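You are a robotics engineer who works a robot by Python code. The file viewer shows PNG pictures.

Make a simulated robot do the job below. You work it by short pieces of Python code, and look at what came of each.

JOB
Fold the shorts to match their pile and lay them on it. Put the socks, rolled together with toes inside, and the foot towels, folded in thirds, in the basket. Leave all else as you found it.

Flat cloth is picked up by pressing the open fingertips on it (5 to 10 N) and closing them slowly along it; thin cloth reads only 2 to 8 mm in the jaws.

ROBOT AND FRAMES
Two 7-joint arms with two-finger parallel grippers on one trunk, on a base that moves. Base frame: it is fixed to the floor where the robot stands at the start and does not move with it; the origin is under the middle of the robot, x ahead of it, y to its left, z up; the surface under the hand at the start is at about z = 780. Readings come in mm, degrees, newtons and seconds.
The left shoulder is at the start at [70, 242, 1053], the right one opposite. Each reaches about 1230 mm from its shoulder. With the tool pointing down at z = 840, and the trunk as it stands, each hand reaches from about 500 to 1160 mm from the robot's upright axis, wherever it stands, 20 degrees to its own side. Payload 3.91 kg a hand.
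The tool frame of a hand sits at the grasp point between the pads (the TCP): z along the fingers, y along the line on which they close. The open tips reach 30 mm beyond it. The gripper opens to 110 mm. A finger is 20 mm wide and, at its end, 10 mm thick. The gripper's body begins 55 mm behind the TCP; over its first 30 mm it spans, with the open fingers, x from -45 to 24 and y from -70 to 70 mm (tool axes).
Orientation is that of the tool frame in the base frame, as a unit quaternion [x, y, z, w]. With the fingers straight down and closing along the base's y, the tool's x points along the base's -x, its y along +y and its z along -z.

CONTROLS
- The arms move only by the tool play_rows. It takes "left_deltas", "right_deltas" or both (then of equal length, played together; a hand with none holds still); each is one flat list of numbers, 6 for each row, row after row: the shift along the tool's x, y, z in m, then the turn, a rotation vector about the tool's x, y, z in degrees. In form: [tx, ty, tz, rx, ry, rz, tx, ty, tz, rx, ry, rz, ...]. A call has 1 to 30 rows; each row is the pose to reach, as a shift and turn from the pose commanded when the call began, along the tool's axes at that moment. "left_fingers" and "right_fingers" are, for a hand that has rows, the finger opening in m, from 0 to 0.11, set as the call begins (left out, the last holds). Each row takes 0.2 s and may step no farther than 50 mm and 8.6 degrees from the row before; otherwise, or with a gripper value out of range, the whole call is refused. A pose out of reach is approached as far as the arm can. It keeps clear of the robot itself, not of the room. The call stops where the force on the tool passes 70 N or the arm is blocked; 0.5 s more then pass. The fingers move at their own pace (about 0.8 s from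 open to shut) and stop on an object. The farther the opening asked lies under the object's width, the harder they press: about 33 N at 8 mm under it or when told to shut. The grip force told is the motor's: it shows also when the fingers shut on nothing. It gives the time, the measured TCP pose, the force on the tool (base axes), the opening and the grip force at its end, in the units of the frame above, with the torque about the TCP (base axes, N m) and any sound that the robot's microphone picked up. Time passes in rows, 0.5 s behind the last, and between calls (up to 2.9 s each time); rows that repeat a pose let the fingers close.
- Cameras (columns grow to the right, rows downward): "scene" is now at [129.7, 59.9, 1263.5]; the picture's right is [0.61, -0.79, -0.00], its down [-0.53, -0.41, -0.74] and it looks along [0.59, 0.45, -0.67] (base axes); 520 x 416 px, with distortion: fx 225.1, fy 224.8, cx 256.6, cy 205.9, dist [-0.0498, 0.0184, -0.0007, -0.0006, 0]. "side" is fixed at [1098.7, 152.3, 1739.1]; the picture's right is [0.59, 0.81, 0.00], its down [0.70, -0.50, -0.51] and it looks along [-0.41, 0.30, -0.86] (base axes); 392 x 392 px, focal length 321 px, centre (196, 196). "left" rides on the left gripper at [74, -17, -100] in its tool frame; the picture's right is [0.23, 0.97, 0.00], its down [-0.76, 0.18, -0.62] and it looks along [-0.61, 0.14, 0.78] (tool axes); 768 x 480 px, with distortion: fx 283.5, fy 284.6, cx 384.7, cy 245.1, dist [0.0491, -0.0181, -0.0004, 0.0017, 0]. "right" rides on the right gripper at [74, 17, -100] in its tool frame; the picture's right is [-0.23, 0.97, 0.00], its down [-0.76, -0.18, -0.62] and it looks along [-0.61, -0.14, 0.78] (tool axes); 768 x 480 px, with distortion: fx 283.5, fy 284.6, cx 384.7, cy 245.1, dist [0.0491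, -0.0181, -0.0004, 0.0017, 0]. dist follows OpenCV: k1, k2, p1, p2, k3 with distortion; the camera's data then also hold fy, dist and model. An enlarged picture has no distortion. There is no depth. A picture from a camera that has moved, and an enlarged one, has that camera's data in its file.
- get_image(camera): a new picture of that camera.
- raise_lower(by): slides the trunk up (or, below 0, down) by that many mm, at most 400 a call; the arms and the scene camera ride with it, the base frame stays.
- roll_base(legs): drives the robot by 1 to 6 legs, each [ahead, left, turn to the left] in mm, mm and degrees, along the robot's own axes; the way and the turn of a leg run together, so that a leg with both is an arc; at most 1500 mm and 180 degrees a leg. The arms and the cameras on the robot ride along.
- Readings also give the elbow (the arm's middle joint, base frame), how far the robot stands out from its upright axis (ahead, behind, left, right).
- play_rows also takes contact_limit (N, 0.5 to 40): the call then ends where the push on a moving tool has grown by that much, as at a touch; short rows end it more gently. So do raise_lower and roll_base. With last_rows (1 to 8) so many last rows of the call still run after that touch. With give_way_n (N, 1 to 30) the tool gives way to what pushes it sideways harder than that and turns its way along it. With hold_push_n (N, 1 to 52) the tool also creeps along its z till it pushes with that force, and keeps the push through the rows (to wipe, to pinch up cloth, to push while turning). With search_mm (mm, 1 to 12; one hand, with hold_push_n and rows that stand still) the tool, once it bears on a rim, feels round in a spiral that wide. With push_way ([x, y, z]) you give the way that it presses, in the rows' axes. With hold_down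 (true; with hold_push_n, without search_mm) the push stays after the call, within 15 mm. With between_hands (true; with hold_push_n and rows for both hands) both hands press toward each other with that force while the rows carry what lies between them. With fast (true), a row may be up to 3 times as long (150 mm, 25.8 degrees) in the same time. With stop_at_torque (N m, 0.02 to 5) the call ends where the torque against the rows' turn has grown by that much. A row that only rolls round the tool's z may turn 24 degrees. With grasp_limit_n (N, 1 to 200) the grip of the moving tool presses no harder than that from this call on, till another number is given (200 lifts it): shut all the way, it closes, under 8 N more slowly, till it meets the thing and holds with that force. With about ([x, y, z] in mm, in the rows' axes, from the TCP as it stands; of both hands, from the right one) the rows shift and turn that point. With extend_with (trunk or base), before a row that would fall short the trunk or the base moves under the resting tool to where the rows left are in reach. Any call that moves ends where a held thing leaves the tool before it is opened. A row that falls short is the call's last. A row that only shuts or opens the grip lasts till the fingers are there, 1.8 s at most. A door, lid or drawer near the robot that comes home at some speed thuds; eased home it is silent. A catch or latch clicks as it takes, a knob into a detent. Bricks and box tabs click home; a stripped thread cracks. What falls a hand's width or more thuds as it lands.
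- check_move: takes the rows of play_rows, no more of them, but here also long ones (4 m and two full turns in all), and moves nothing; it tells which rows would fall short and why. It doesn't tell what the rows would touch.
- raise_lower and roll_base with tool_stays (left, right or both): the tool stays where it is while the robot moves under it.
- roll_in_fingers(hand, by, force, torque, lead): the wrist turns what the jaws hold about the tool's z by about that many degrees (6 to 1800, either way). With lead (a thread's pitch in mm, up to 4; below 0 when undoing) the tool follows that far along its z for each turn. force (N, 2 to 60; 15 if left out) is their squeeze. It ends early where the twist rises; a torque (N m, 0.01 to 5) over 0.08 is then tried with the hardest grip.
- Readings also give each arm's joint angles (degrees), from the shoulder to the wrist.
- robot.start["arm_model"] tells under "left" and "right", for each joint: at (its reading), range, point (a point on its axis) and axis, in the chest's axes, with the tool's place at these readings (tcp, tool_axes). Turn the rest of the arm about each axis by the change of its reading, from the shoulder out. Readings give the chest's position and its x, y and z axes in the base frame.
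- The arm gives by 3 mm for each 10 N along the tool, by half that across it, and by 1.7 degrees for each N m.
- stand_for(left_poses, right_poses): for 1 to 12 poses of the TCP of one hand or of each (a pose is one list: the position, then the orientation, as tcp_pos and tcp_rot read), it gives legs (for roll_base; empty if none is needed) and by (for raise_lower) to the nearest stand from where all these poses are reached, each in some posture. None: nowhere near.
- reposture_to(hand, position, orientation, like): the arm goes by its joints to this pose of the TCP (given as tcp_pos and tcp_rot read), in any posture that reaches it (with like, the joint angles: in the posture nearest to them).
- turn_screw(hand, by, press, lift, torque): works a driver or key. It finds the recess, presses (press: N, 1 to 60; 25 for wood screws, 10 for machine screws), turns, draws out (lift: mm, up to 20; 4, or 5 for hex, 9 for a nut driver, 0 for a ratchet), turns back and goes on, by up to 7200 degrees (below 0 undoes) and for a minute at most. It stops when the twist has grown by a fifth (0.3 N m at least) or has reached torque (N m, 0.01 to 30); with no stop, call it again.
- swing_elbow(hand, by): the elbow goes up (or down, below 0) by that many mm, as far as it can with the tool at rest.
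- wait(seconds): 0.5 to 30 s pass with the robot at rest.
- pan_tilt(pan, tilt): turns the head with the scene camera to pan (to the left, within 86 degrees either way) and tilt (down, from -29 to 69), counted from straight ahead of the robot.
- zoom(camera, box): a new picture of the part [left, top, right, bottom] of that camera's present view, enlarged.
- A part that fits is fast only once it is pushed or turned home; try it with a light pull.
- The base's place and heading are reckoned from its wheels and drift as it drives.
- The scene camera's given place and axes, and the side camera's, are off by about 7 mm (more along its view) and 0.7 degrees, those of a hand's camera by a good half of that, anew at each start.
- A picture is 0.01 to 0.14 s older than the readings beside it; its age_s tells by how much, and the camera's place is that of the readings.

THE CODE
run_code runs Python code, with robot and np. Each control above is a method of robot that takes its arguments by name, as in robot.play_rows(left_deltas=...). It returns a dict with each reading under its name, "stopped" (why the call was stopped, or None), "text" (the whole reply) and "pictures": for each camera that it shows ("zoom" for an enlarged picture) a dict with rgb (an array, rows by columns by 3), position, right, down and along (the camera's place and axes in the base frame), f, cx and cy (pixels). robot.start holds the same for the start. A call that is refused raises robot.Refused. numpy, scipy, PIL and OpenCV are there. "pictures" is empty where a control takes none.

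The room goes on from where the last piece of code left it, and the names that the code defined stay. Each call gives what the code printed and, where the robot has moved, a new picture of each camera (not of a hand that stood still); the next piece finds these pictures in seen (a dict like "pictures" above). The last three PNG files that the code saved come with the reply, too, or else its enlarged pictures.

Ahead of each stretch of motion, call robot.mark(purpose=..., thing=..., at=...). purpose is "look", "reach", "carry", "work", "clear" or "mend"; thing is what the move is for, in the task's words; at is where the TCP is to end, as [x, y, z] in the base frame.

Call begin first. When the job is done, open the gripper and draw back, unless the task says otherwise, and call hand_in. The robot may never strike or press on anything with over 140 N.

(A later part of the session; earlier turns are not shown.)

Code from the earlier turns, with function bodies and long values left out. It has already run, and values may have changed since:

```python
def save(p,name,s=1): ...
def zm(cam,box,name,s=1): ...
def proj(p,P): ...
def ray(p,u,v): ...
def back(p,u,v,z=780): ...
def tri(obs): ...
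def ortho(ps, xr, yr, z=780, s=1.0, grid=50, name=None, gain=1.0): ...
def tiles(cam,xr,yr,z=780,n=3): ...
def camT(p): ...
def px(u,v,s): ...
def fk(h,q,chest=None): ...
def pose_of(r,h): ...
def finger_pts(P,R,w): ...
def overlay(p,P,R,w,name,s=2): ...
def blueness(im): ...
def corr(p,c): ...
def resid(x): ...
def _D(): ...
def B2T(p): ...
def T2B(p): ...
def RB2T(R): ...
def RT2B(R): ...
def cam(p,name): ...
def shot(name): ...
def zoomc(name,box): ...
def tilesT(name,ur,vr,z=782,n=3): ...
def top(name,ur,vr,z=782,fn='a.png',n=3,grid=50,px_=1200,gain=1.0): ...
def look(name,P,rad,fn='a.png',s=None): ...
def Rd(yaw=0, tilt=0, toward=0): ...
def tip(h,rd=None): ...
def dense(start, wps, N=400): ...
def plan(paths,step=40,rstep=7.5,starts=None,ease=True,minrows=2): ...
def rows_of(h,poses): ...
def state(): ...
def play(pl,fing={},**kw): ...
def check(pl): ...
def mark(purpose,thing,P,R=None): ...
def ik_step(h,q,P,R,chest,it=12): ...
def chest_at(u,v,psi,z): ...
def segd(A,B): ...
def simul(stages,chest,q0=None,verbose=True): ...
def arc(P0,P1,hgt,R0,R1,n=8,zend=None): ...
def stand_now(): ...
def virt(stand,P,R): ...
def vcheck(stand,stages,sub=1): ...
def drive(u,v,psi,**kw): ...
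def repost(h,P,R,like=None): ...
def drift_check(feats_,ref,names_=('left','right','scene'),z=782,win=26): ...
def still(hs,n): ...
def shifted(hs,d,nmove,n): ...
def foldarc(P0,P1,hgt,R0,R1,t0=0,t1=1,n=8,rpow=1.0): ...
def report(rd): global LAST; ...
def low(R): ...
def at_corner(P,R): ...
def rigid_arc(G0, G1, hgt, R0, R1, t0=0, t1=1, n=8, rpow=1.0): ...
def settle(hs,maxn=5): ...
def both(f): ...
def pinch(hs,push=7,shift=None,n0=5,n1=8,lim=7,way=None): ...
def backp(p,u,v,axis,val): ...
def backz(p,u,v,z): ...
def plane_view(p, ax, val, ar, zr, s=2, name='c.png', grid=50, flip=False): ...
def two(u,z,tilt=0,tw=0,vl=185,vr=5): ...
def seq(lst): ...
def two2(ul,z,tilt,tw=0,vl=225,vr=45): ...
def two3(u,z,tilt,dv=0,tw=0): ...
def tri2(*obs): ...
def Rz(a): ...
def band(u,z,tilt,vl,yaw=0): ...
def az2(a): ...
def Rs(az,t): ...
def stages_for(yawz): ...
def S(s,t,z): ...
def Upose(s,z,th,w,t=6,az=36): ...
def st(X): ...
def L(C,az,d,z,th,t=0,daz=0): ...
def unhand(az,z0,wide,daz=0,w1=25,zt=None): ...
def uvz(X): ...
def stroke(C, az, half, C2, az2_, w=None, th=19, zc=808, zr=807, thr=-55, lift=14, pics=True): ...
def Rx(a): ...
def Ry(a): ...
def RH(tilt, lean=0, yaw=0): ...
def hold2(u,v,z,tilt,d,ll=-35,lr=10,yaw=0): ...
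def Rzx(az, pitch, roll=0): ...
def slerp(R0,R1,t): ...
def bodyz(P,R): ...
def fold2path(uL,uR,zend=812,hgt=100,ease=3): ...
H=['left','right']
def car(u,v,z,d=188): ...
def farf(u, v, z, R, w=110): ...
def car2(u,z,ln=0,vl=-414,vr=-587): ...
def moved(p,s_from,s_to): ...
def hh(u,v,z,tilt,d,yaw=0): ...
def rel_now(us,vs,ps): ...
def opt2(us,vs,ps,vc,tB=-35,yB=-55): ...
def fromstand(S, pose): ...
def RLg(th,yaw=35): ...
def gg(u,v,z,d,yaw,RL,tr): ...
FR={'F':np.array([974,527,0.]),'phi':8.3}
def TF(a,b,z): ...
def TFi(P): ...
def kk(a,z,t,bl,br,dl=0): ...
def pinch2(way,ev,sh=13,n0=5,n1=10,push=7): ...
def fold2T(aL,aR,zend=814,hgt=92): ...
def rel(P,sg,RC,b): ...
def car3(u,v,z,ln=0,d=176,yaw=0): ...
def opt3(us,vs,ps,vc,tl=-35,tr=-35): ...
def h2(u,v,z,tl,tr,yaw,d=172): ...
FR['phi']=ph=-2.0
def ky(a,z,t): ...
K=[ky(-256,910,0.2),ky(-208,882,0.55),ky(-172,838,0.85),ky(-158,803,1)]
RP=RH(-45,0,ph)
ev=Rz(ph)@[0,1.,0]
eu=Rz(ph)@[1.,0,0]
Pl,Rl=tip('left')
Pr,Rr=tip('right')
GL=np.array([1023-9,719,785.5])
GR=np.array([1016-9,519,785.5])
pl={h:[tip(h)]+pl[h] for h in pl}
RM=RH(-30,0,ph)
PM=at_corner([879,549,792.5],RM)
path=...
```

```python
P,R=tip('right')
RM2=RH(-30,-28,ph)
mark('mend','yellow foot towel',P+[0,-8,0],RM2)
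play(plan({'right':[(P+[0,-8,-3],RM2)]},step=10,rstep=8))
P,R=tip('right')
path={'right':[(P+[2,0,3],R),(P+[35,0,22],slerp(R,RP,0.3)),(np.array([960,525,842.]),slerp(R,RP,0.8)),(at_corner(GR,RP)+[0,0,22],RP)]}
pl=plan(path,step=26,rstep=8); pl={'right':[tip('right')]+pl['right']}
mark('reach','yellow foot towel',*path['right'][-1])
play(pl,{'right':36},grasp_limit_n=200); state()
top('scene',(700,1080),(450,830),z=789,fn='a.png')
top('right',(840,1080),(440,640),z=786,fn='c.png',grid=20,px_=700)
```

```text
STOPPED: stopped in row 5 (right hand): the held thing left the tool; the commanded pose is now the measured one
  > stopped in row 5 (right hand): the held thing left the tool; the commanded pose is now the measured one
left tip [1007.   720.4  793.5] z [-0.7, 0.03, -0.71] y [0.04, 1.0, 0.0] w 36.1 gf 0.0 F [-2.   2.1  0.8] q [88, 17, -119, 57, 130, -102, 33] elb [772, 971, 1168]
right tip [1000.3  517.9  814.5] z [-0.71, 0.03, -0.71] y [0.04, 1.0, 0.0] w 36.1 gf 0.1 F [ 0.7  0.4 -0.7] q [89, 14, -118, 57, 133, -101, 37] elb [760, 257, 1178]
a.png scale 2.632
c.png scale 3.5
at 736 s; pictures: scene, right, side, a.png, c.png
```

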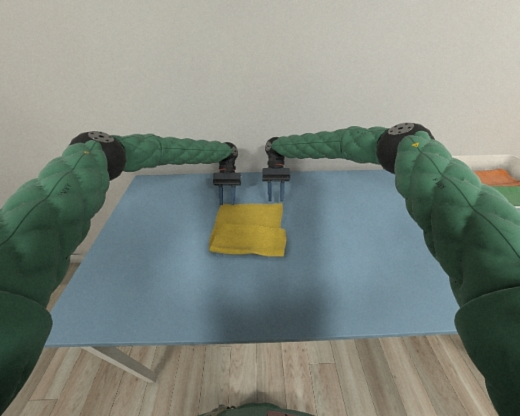

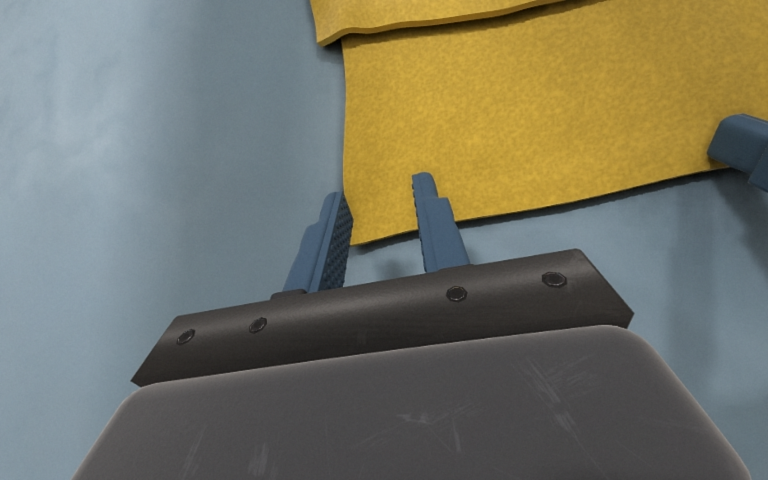

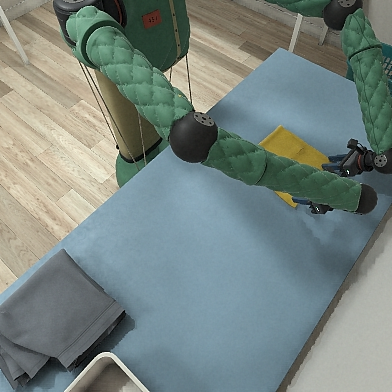

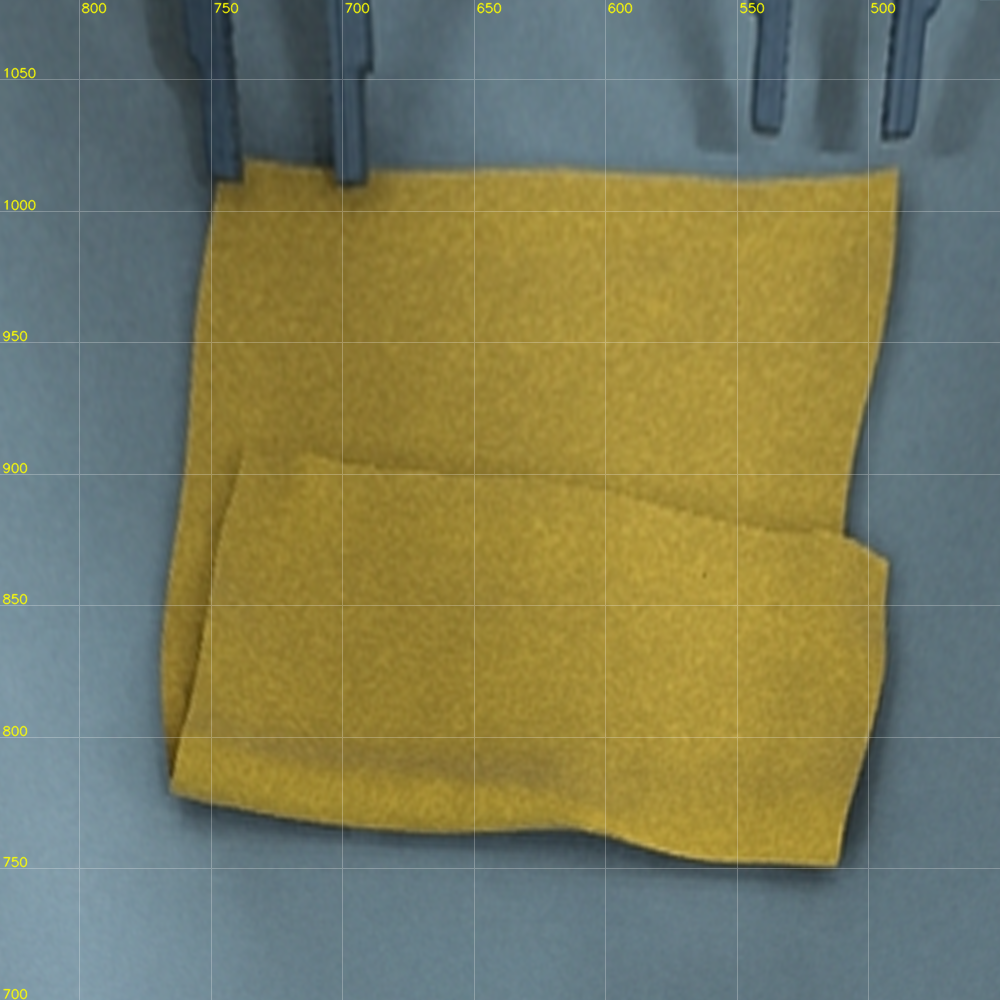

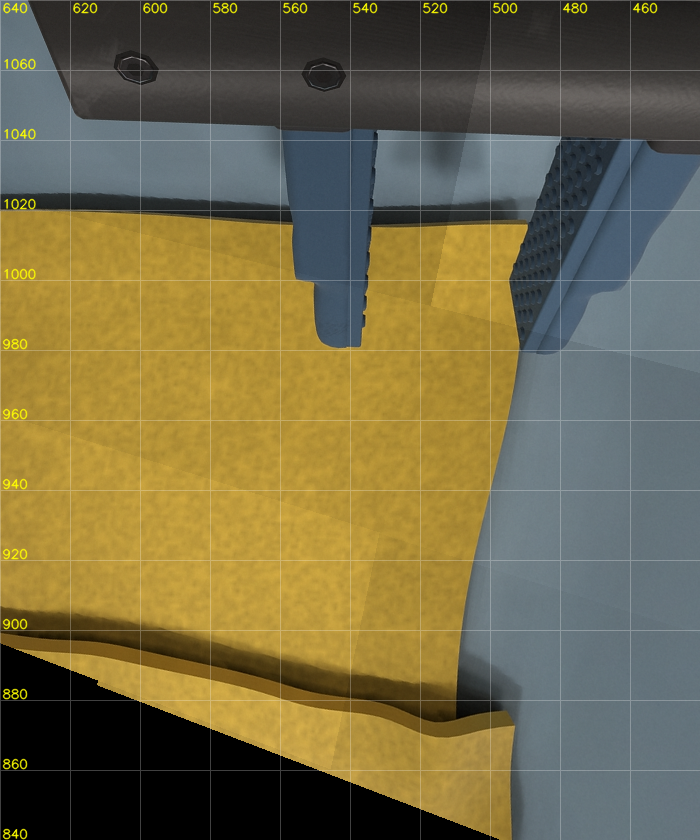

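```python
RD0=RH(0,0,-5); RD1=RH(0,0,2.5)
Pl=tip('left')[0]
path={'left':[(Pl+[-4,0,25],RP),(np.array([910,712,848.]),RH(-18,0,-4)),(np.array([848,708,818.]),RD0),(np.array([845,708,793.]),RD0)],
      'right':[(at_corner(GR,RP)+[0,0,z],RP) for z in (16,9,4,0)]}
mark('mend','yellow foot towel',*path['left'][-1])
play(plan(path,step=28))
wayP=RP.T@[0,0,-1]
play(still(['right'],5),hold_push_n=7,push_way=[float(x) for x in wayP],hold_down=True)
P,R=tip('left')
pl={'left':[(P,R)]*6+[(P+np.array([-19,12,0])*t,slerp(RD0,RD1,t)) for t in (0.15,0.4,0.65,0.88,1.0)]}
play(pl,hold_push_n=3); state()
top('scene',(700,1080),(450,830),z=789,fn='a.png')
top('left',(720,960),(600,820),z=790,fn='b.png',grid=20,px_=700)
top('right',(840,1080),(440,760),z=790,fn='c.png',grid=20,px_=900)
```

```text
left tip [827.1 719.1 787.7] z [-0.0, -0.01, -1.0] y [-0.04, 1.0, -0.01] w 36.1 gf 0.0 F [ 1.7 -1.3  3.5] q [100, 37, -124, 116, 84, -61, 82] elb [701, 1142, 1258]
right tip [999.8 519.1 789.1] z [-0.71, 0.03, -0.7] y [0.04, 1.0, 0.0] w 36.1 gf 0.1 F [-1.   0.6  6.5] q [87, 13, -118, 54, 132, -101, 36] elb [760, 266, 1158]
a.png scale 2.632
b.png scale 3.182
c.png scale 2.812
at 743 s; pictures: scene, right, left, side, a.png, b.png, c.png
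```

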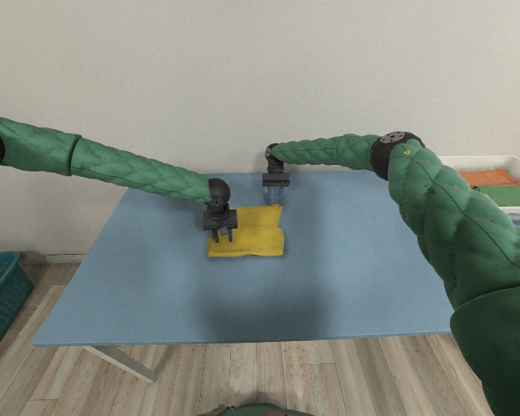

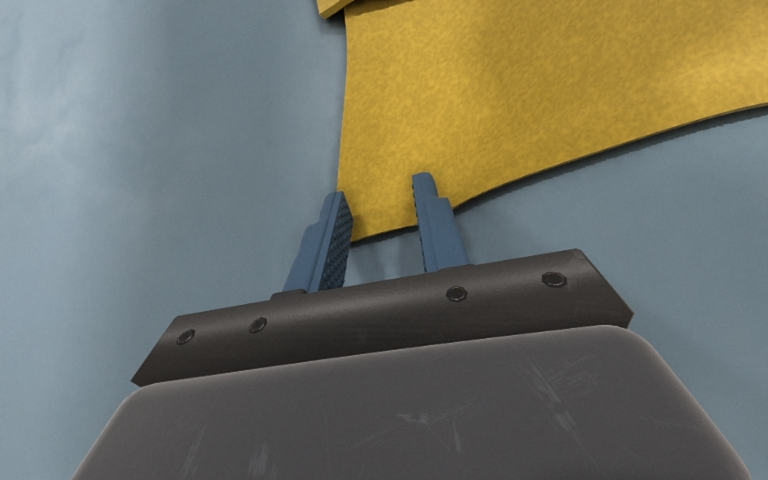

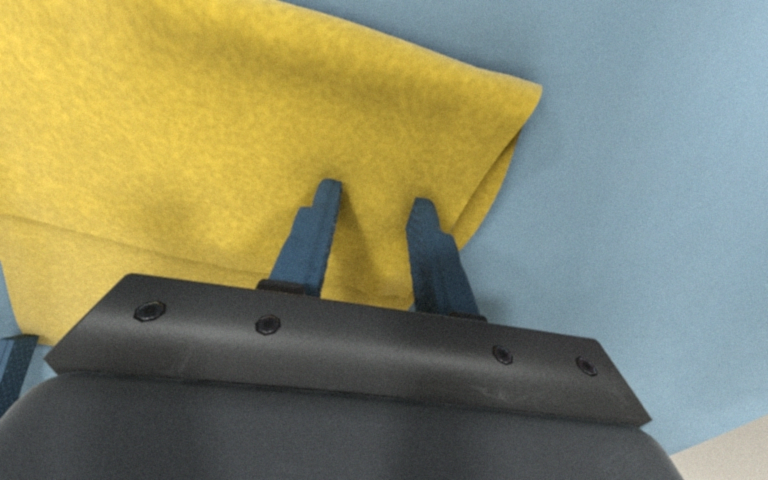

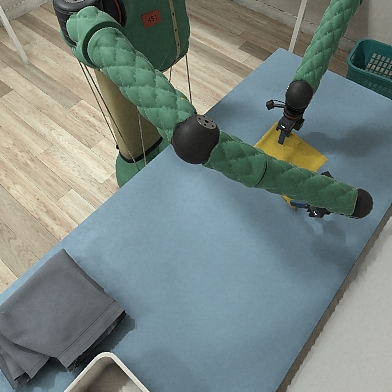

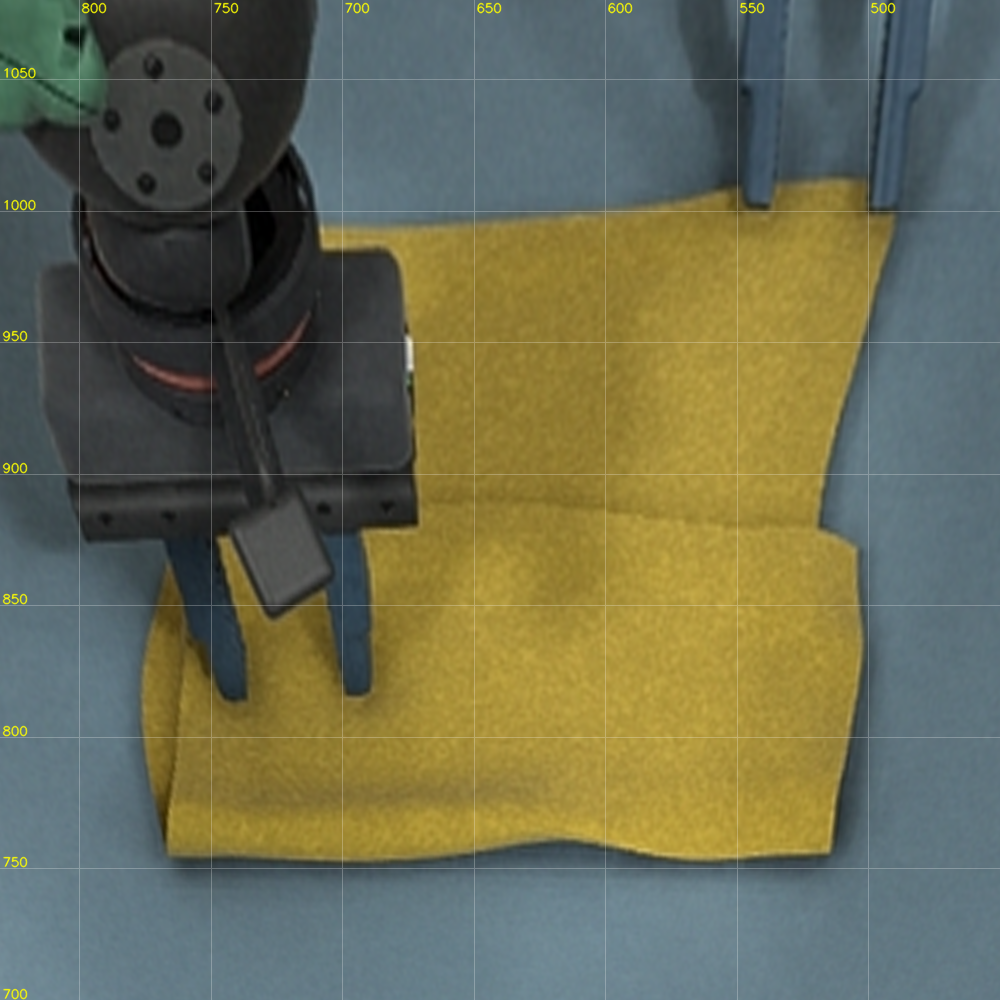

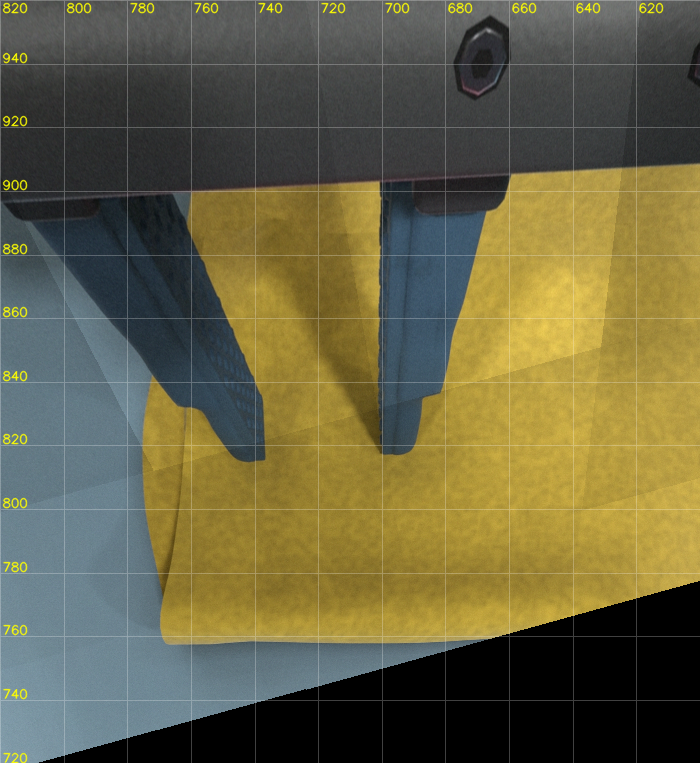

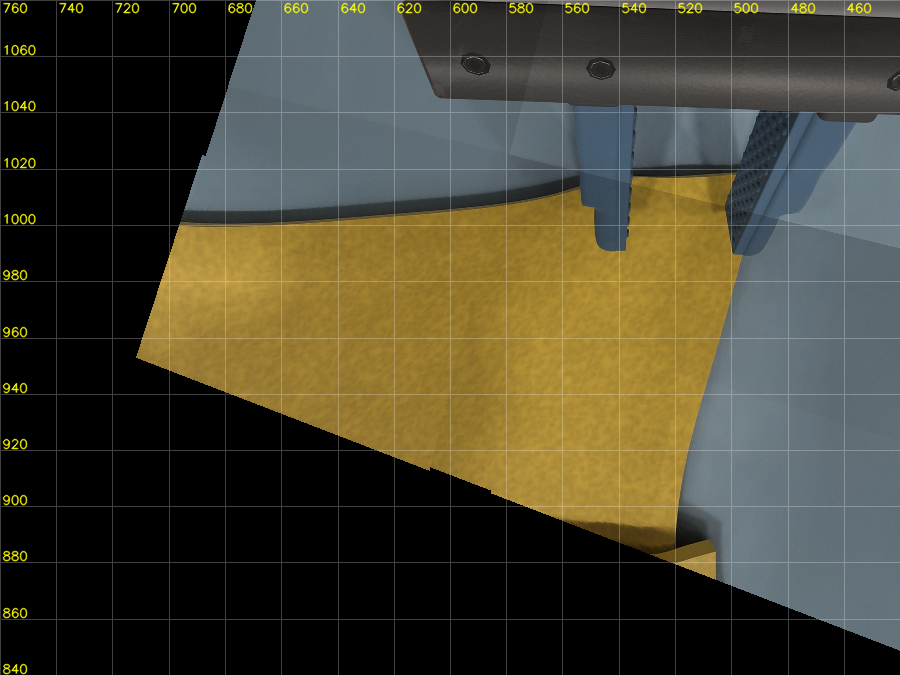

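```python
top('side',(900,1080),(640,820),z=785,fn='a.png',grid=20,px_=600)
```

```text
a.png scale 3.333
at 743 s; pictures: a.png
```

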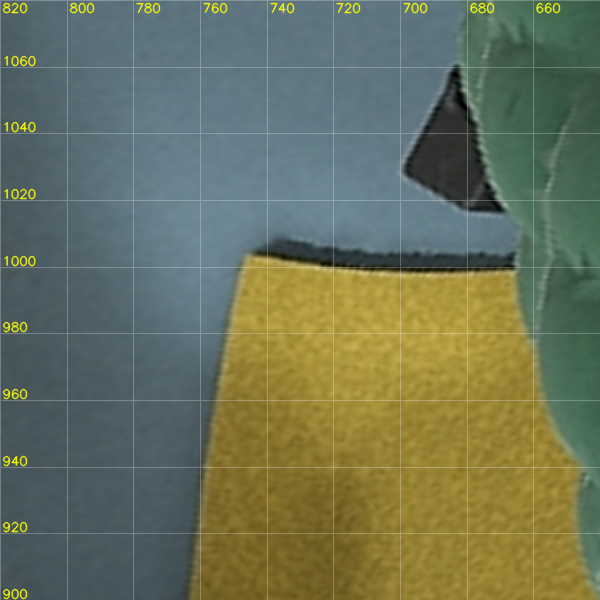

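```python
P,R=tip('left')
GL=np.array([1001-9,718,785.5])
path={'left':[(P+[2,0,24],R),(np.array([910,720,848.]),RH(-22,0,0)),(at_corner(GL,RP)+[0,0,22],RP)]}
mark('mend','yellow foot towel',*path['left'][-1])
play(plan(path,step=30))
top('scene',(700,1080),(450,830),z=789,fn='a.png')
top('left',(840,1080),(620,820),z=786,fn='b.png',grid=20,px_=700)
```

```text
a.png scale 2.632
b.png scale 3.5
at 745 s; pictures: scene, left, side, a.png, b.png
```

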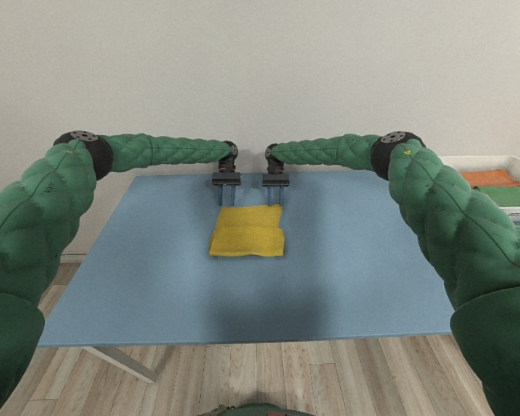

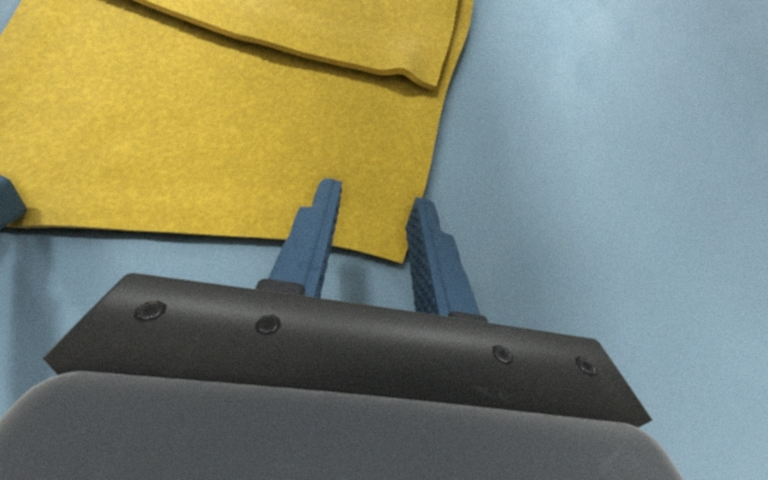

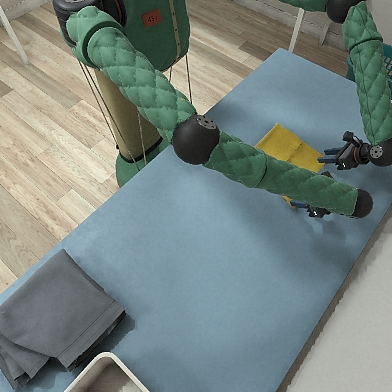

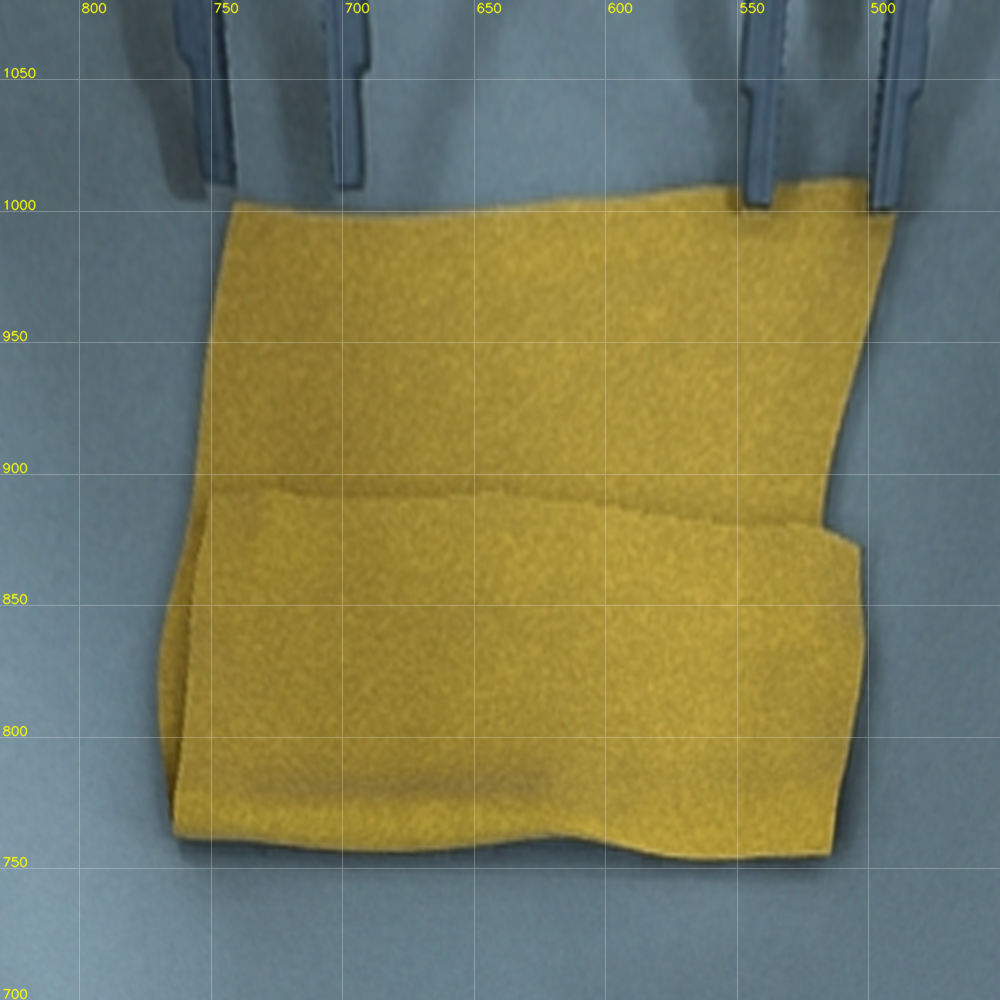

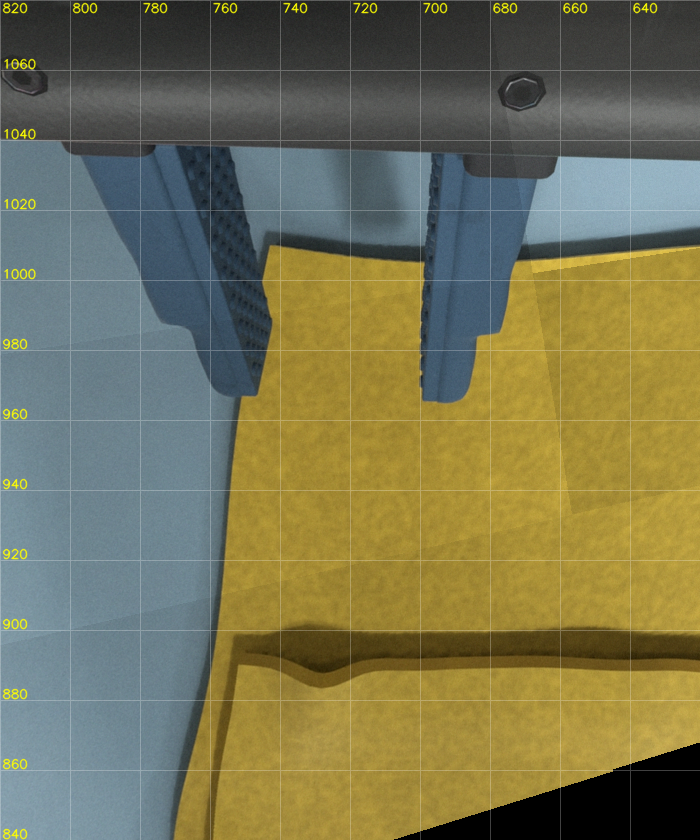

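```python
GL=np.array([1007-9,716,785.5]); RD=RH(8,0,0)
Pr=tip('right')[0]
path={'right':[(Pr+[-4,0,25],RP),(np.array([925,570,860.]),RH(-22,0,0)),(np.array([842,690,832.]),RD),(np.array([835,712,793.]),RD)],
      'left':[(at_corner(GL,RP)+[0,0,z],RP) for z in (16,9,4,0)]}
simul([('go',path)],chest_at(*stand_now()))
mark('mend','yellow foot towel',*path['right'][-1])
play(plan(path,step=32))
play(still(['left'],5),hold_push_n=7,push_way=[float(x) for x in wayP],hold_down=True)
P,R=tip('right')
pl={'right':[(P,R)]*6+[(P+np.array([-19,5,0])*t,R) for t in (0.15,0.4,0.65,0.88,1.0)]}
play(pl,hold_push_n=3,push_way=[float(x) for x in RD.T@[0,0,-1]]); state()
top('left',(840,1080),(480,820),z=788,fn='b.png',grid=20,px_=1000)
top('right',(720,960),(560,820),z=790,fn='c.png',grid=20,px_=800)
```

```text
go rows 11 err {'right': 0, 'left': 0} gap 169 elbz 1151 {'right': [99, 11, -122, 105, 82, -59, 94], 'left': [85, 17, -116, 57, 128, -102, 34]}
left tip [991.3 716.1 790. ] z [-0.71, 0.02, -0.7] y [0.04, 1.0, -0.0] w 36.0 gf 0.1 F [-2.7  3.   6.3] q [87, 19, -116, 60, 128, -101, 36] elb [769, 983, 1159]
right tip [815.7 716.2 787.9] z [0.15, -0.01, -0.99] y [0.0, 1.0, -0.01] w 36.1 gf 0.0 F [ 2.3 -1.2  2.3] q [104, 7, -127, 108, 82, -54, 100] elb [758, 318, 1315]
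b.png scale 2.941
c.png scale 3.077
at 752 s; pictures: scene, right, left, side, b.png, c.png
```

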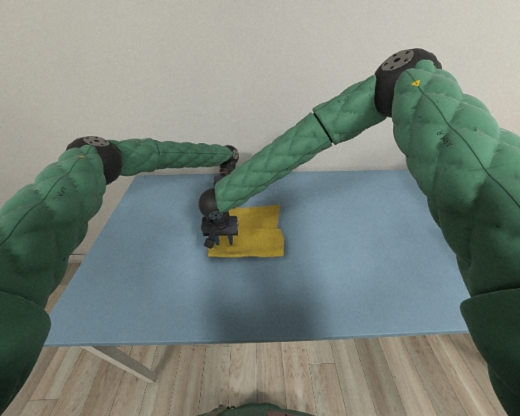

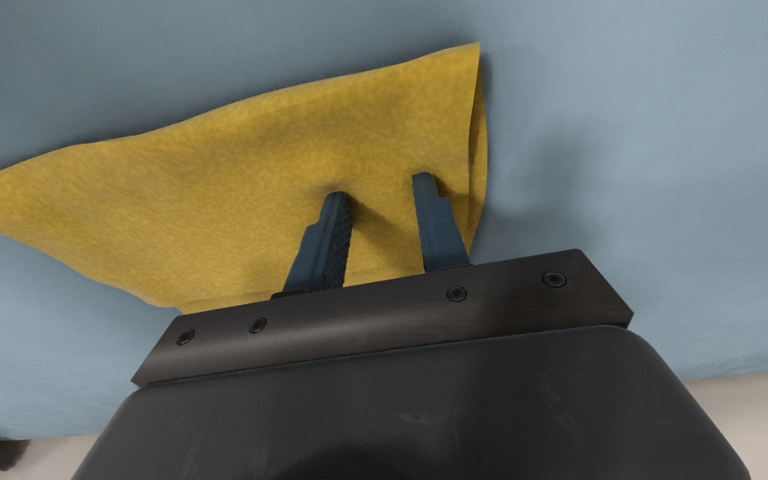

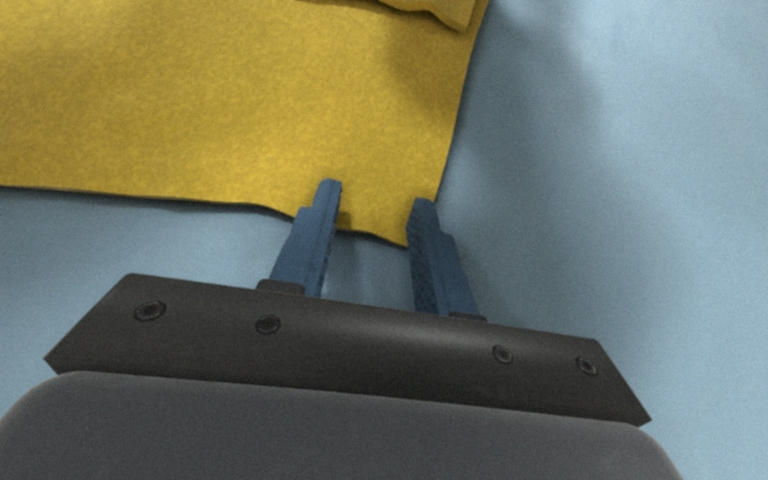

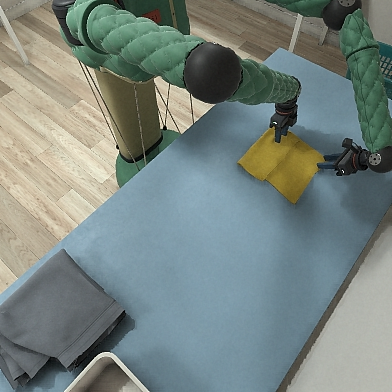

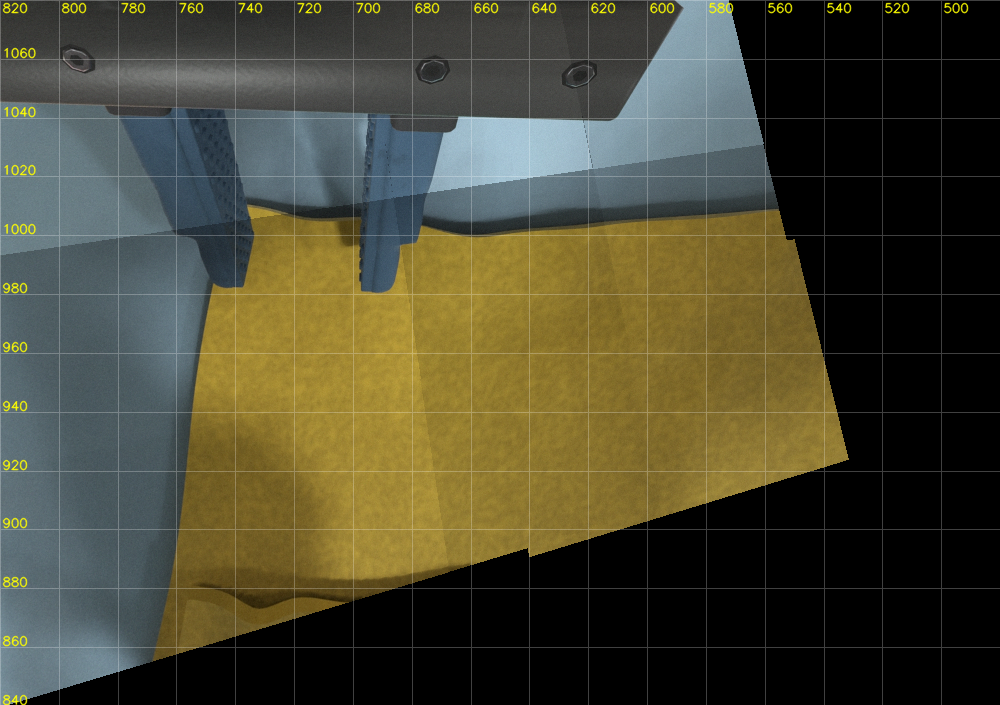

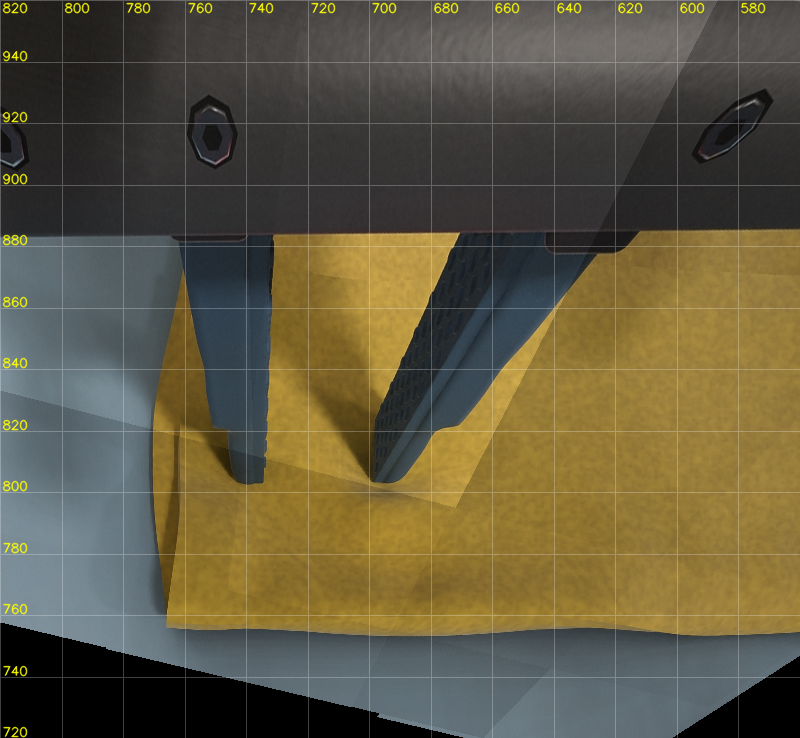

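```python
import inspect
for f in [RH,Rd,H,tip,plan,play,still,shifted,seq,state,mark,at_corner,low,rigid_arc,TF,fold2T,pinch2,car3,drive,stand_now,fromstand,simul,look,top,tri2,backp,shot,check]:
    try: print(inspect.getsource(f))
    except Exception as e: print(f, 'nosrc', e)
print(state())
```

```text
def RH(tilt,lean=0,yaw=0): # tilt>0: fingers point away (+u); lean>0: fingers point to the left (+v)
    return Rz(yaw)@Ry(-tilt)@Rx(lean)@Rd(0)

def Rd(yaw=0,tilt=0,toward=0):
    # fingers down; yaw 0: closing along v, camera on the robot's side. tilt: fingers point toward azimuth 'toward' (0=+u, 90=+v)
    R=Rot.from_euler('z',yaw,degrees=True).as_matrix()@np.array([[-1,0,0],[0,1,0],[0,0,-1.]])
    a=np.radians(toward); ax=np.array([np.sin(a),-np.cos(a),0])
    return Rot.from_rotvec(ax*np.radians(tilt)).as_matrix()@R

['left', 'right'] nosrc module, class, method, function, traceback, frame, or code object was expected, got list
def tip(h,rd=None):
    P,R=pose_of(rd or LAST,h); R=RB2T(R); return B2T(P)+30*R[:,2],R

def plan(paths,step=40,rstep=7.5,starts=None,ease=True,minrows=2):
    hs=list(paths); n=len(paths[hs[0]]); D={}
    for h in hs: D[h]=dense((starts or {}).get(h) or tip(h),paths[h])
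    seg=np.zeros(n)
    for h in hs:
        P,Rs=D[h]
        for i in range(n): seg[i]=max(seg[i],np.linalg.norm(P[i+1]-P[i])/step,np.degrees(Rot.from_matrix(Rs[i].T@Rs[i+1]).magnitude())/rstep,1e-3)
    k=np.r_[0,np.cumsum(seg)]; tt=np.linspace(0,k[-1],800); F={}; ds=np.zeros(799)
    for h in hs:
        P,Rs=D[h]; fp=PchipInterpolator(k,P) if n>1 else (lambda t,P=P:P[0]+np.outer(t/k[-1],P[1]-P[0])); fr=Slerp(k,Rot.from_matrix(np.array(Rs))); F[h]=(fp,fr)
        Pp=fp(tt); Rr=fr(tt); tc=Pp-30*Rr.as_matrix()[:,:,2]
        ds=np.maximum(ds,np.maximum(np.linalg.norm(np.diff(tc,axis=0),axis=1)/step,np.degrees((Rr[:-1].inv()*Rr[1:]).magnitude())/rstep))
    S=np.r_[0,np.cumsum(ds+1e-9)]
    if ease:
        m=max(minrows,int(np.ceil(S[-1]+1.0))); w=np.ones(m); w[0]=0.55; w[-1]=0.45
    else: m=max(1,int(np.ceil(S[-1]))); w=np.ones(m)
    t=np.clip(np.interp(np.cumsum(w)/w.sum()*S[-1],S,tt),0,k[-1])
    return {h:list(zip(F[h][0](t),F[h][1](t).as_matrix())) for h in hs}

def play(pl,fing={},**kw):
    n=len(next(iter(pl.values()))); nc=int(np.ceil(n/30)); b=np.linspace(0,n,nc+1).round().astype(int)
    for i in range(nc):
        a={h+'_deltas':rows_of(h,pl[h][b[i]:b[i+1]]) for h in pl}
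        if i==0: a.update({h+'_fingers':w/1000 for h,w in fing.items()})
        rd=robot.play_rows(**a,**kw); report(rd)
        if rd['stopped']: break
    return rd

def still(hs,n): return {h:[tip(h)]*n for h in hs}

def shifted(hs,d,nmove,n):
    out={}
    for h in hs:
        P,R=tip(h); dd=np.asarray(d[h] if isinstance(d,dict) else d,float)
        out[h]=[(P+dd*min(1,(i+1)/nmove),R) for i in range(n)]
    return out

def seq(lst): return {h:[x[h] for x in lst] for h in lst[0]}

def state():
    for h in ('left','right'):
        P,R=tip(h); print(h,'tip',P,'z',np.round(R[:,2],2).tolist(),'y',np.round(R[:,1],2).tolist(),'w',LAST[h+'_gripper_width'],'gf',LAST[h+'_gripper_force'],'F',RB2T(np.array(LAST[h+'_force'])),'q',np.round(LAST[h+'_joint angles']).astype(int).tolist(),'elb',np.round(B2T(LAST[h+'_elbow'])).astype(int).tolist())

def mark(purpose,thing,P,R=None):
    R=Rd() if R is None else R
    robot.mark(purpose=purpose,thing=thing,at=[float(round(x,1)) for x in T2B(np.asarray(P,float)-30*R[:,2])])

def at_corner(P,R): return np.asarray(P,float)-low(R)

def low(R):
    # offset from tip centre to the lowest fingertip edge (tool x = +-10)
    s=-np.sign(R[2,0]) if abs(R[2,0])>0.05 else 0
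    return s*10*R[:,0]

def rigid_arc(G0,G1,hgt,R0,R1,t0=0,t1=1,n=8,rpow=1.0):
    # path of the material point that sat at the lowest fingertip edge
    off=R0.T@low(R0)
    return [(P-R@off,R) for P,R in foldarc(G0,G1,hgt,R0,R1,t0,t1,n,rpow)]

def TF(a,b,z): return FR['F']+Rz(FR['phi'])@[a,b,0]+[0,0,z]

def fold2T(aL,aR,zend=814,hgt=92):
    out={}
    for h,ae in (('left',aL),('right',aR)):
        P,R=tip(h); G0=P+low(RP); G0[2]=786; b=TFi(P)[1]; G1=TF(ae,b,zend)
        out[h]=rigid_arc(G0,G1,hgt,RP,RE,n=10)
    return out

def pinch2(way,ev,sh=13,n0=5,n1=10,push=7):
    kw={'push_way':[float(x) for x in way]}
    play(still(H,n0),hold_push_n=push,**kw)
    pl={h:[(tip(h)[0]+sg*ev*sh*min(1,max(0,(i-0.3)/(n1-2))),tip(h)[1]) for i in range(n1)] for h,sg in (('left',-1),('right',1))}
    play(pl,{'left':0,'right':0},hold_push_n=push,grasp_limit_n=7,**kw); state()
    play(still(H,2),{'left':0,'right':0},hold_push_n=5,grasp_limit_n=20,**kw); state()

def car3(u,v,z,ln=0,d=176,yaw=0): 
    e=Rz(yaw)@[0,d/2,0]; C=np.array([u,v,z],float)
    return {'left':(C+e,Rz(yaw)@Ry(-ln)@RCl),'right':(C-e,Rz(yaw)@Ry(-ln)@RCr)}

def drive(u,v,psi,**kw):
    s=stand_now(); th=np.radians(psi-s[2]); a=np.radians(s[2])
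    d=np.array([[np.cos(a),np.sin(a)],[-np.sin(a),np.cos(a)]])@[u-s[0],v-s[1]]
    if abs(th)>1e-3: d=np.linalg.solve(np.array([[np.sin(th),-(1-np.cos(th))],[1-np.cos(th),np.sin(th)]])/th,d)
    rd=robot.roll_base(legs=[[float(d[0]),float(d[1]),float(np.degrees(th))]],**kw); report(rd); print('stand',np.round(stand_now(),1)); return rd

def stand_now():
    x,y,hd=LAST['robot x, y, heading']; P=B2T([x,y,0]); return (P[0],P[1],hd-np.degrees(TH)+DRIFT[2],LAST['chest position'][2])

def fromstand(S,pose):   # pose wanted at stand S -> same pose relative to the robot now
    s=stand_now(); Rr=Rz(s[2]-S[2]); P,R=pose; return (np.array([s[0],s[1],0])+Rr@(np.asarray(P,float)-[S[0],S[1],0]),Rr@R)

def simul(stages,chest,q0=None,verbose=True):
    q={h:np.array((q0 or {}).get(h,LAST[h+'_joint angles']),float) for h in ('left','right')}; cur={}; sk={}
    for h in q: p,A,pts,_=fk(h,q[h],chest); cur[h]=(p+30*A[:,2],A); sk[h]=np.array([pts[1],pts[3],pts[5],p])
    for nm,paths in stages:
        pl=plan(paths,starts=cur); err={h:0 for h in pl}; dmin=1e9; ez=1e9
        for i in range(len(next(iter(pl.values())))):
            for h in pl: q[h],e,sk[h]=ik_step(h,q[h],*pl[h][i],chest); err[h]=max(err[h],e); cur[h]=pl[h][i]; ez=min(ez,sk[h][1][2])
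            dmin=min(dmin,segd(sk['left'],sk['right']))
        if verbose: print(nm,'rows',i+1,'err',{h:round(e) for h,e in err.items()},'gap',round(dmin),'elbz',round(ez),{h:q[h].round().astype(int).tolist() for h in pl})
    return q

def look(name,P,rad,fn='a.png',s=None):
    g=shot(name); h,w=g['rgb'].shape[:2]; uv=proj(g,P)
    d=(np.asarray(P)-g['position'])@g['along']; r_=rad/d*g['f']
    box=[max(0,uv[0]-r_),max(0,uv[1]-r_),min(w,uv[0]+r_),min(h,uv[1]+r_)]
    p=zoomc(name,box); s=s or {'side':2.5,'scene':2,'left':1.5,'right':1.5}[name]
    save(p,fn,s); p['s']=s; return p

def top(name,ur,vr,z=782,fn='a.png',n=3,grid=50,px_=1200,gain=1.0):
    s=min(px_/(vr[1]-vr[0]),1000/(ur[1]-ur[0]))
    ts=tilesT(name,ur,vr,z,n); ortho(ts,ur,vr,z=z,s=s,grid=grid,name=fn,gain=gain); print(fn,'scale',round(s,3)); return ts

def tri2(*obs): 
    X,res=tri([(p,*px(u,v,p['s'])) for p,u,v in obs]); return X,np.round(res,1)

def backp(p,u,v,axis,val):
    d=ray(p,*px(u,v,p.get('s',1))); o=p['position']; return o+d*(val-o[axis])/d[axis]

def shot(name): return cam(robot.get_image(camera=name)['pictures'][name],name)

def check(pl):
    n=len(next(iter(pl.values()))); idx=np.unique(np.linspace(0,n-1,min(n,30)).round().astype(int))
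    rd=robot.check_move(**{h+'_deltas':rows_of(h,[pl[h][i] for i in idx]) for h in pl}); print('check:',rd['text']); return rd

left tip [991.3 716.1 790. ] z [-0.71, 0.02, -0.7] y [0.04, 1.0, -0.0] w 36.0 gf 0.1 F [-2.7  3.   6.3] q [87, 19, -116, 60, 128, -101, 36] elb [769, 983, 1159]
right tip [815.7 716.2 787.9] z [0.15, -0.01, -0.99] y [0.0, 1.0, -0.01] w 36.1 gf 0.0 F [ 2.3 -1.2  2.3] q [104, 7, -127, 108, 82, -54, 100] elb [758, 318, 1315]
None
at 752 s; pictures: none, as the robot has not moved
```

```python
ts=top('side',(700,1100),(430,850),z=785,fn='a.png')
p1=look('scene',[950,600,785],230,'b.png')
p2=shot('left'); save(p2,'c.png',1.5); p2['s']=1.5
print(FR,ph,wayP,ev,eu,np.round(RP,2))
```

```text
a.png scale 2.5
{'F': array([1020.,  633.,    0.]), 'phi': -2.0} -2.0 [-0.7  0.   0.7] [0. 1. 0.] [ 1. -0.  0.] [[-0.7  0.  -0.7]
 [ 0.   1.   0. ]
 [ 0.7  0.  -0.7]]
at 752 s; pictures: a.png, b.png, c.png
```

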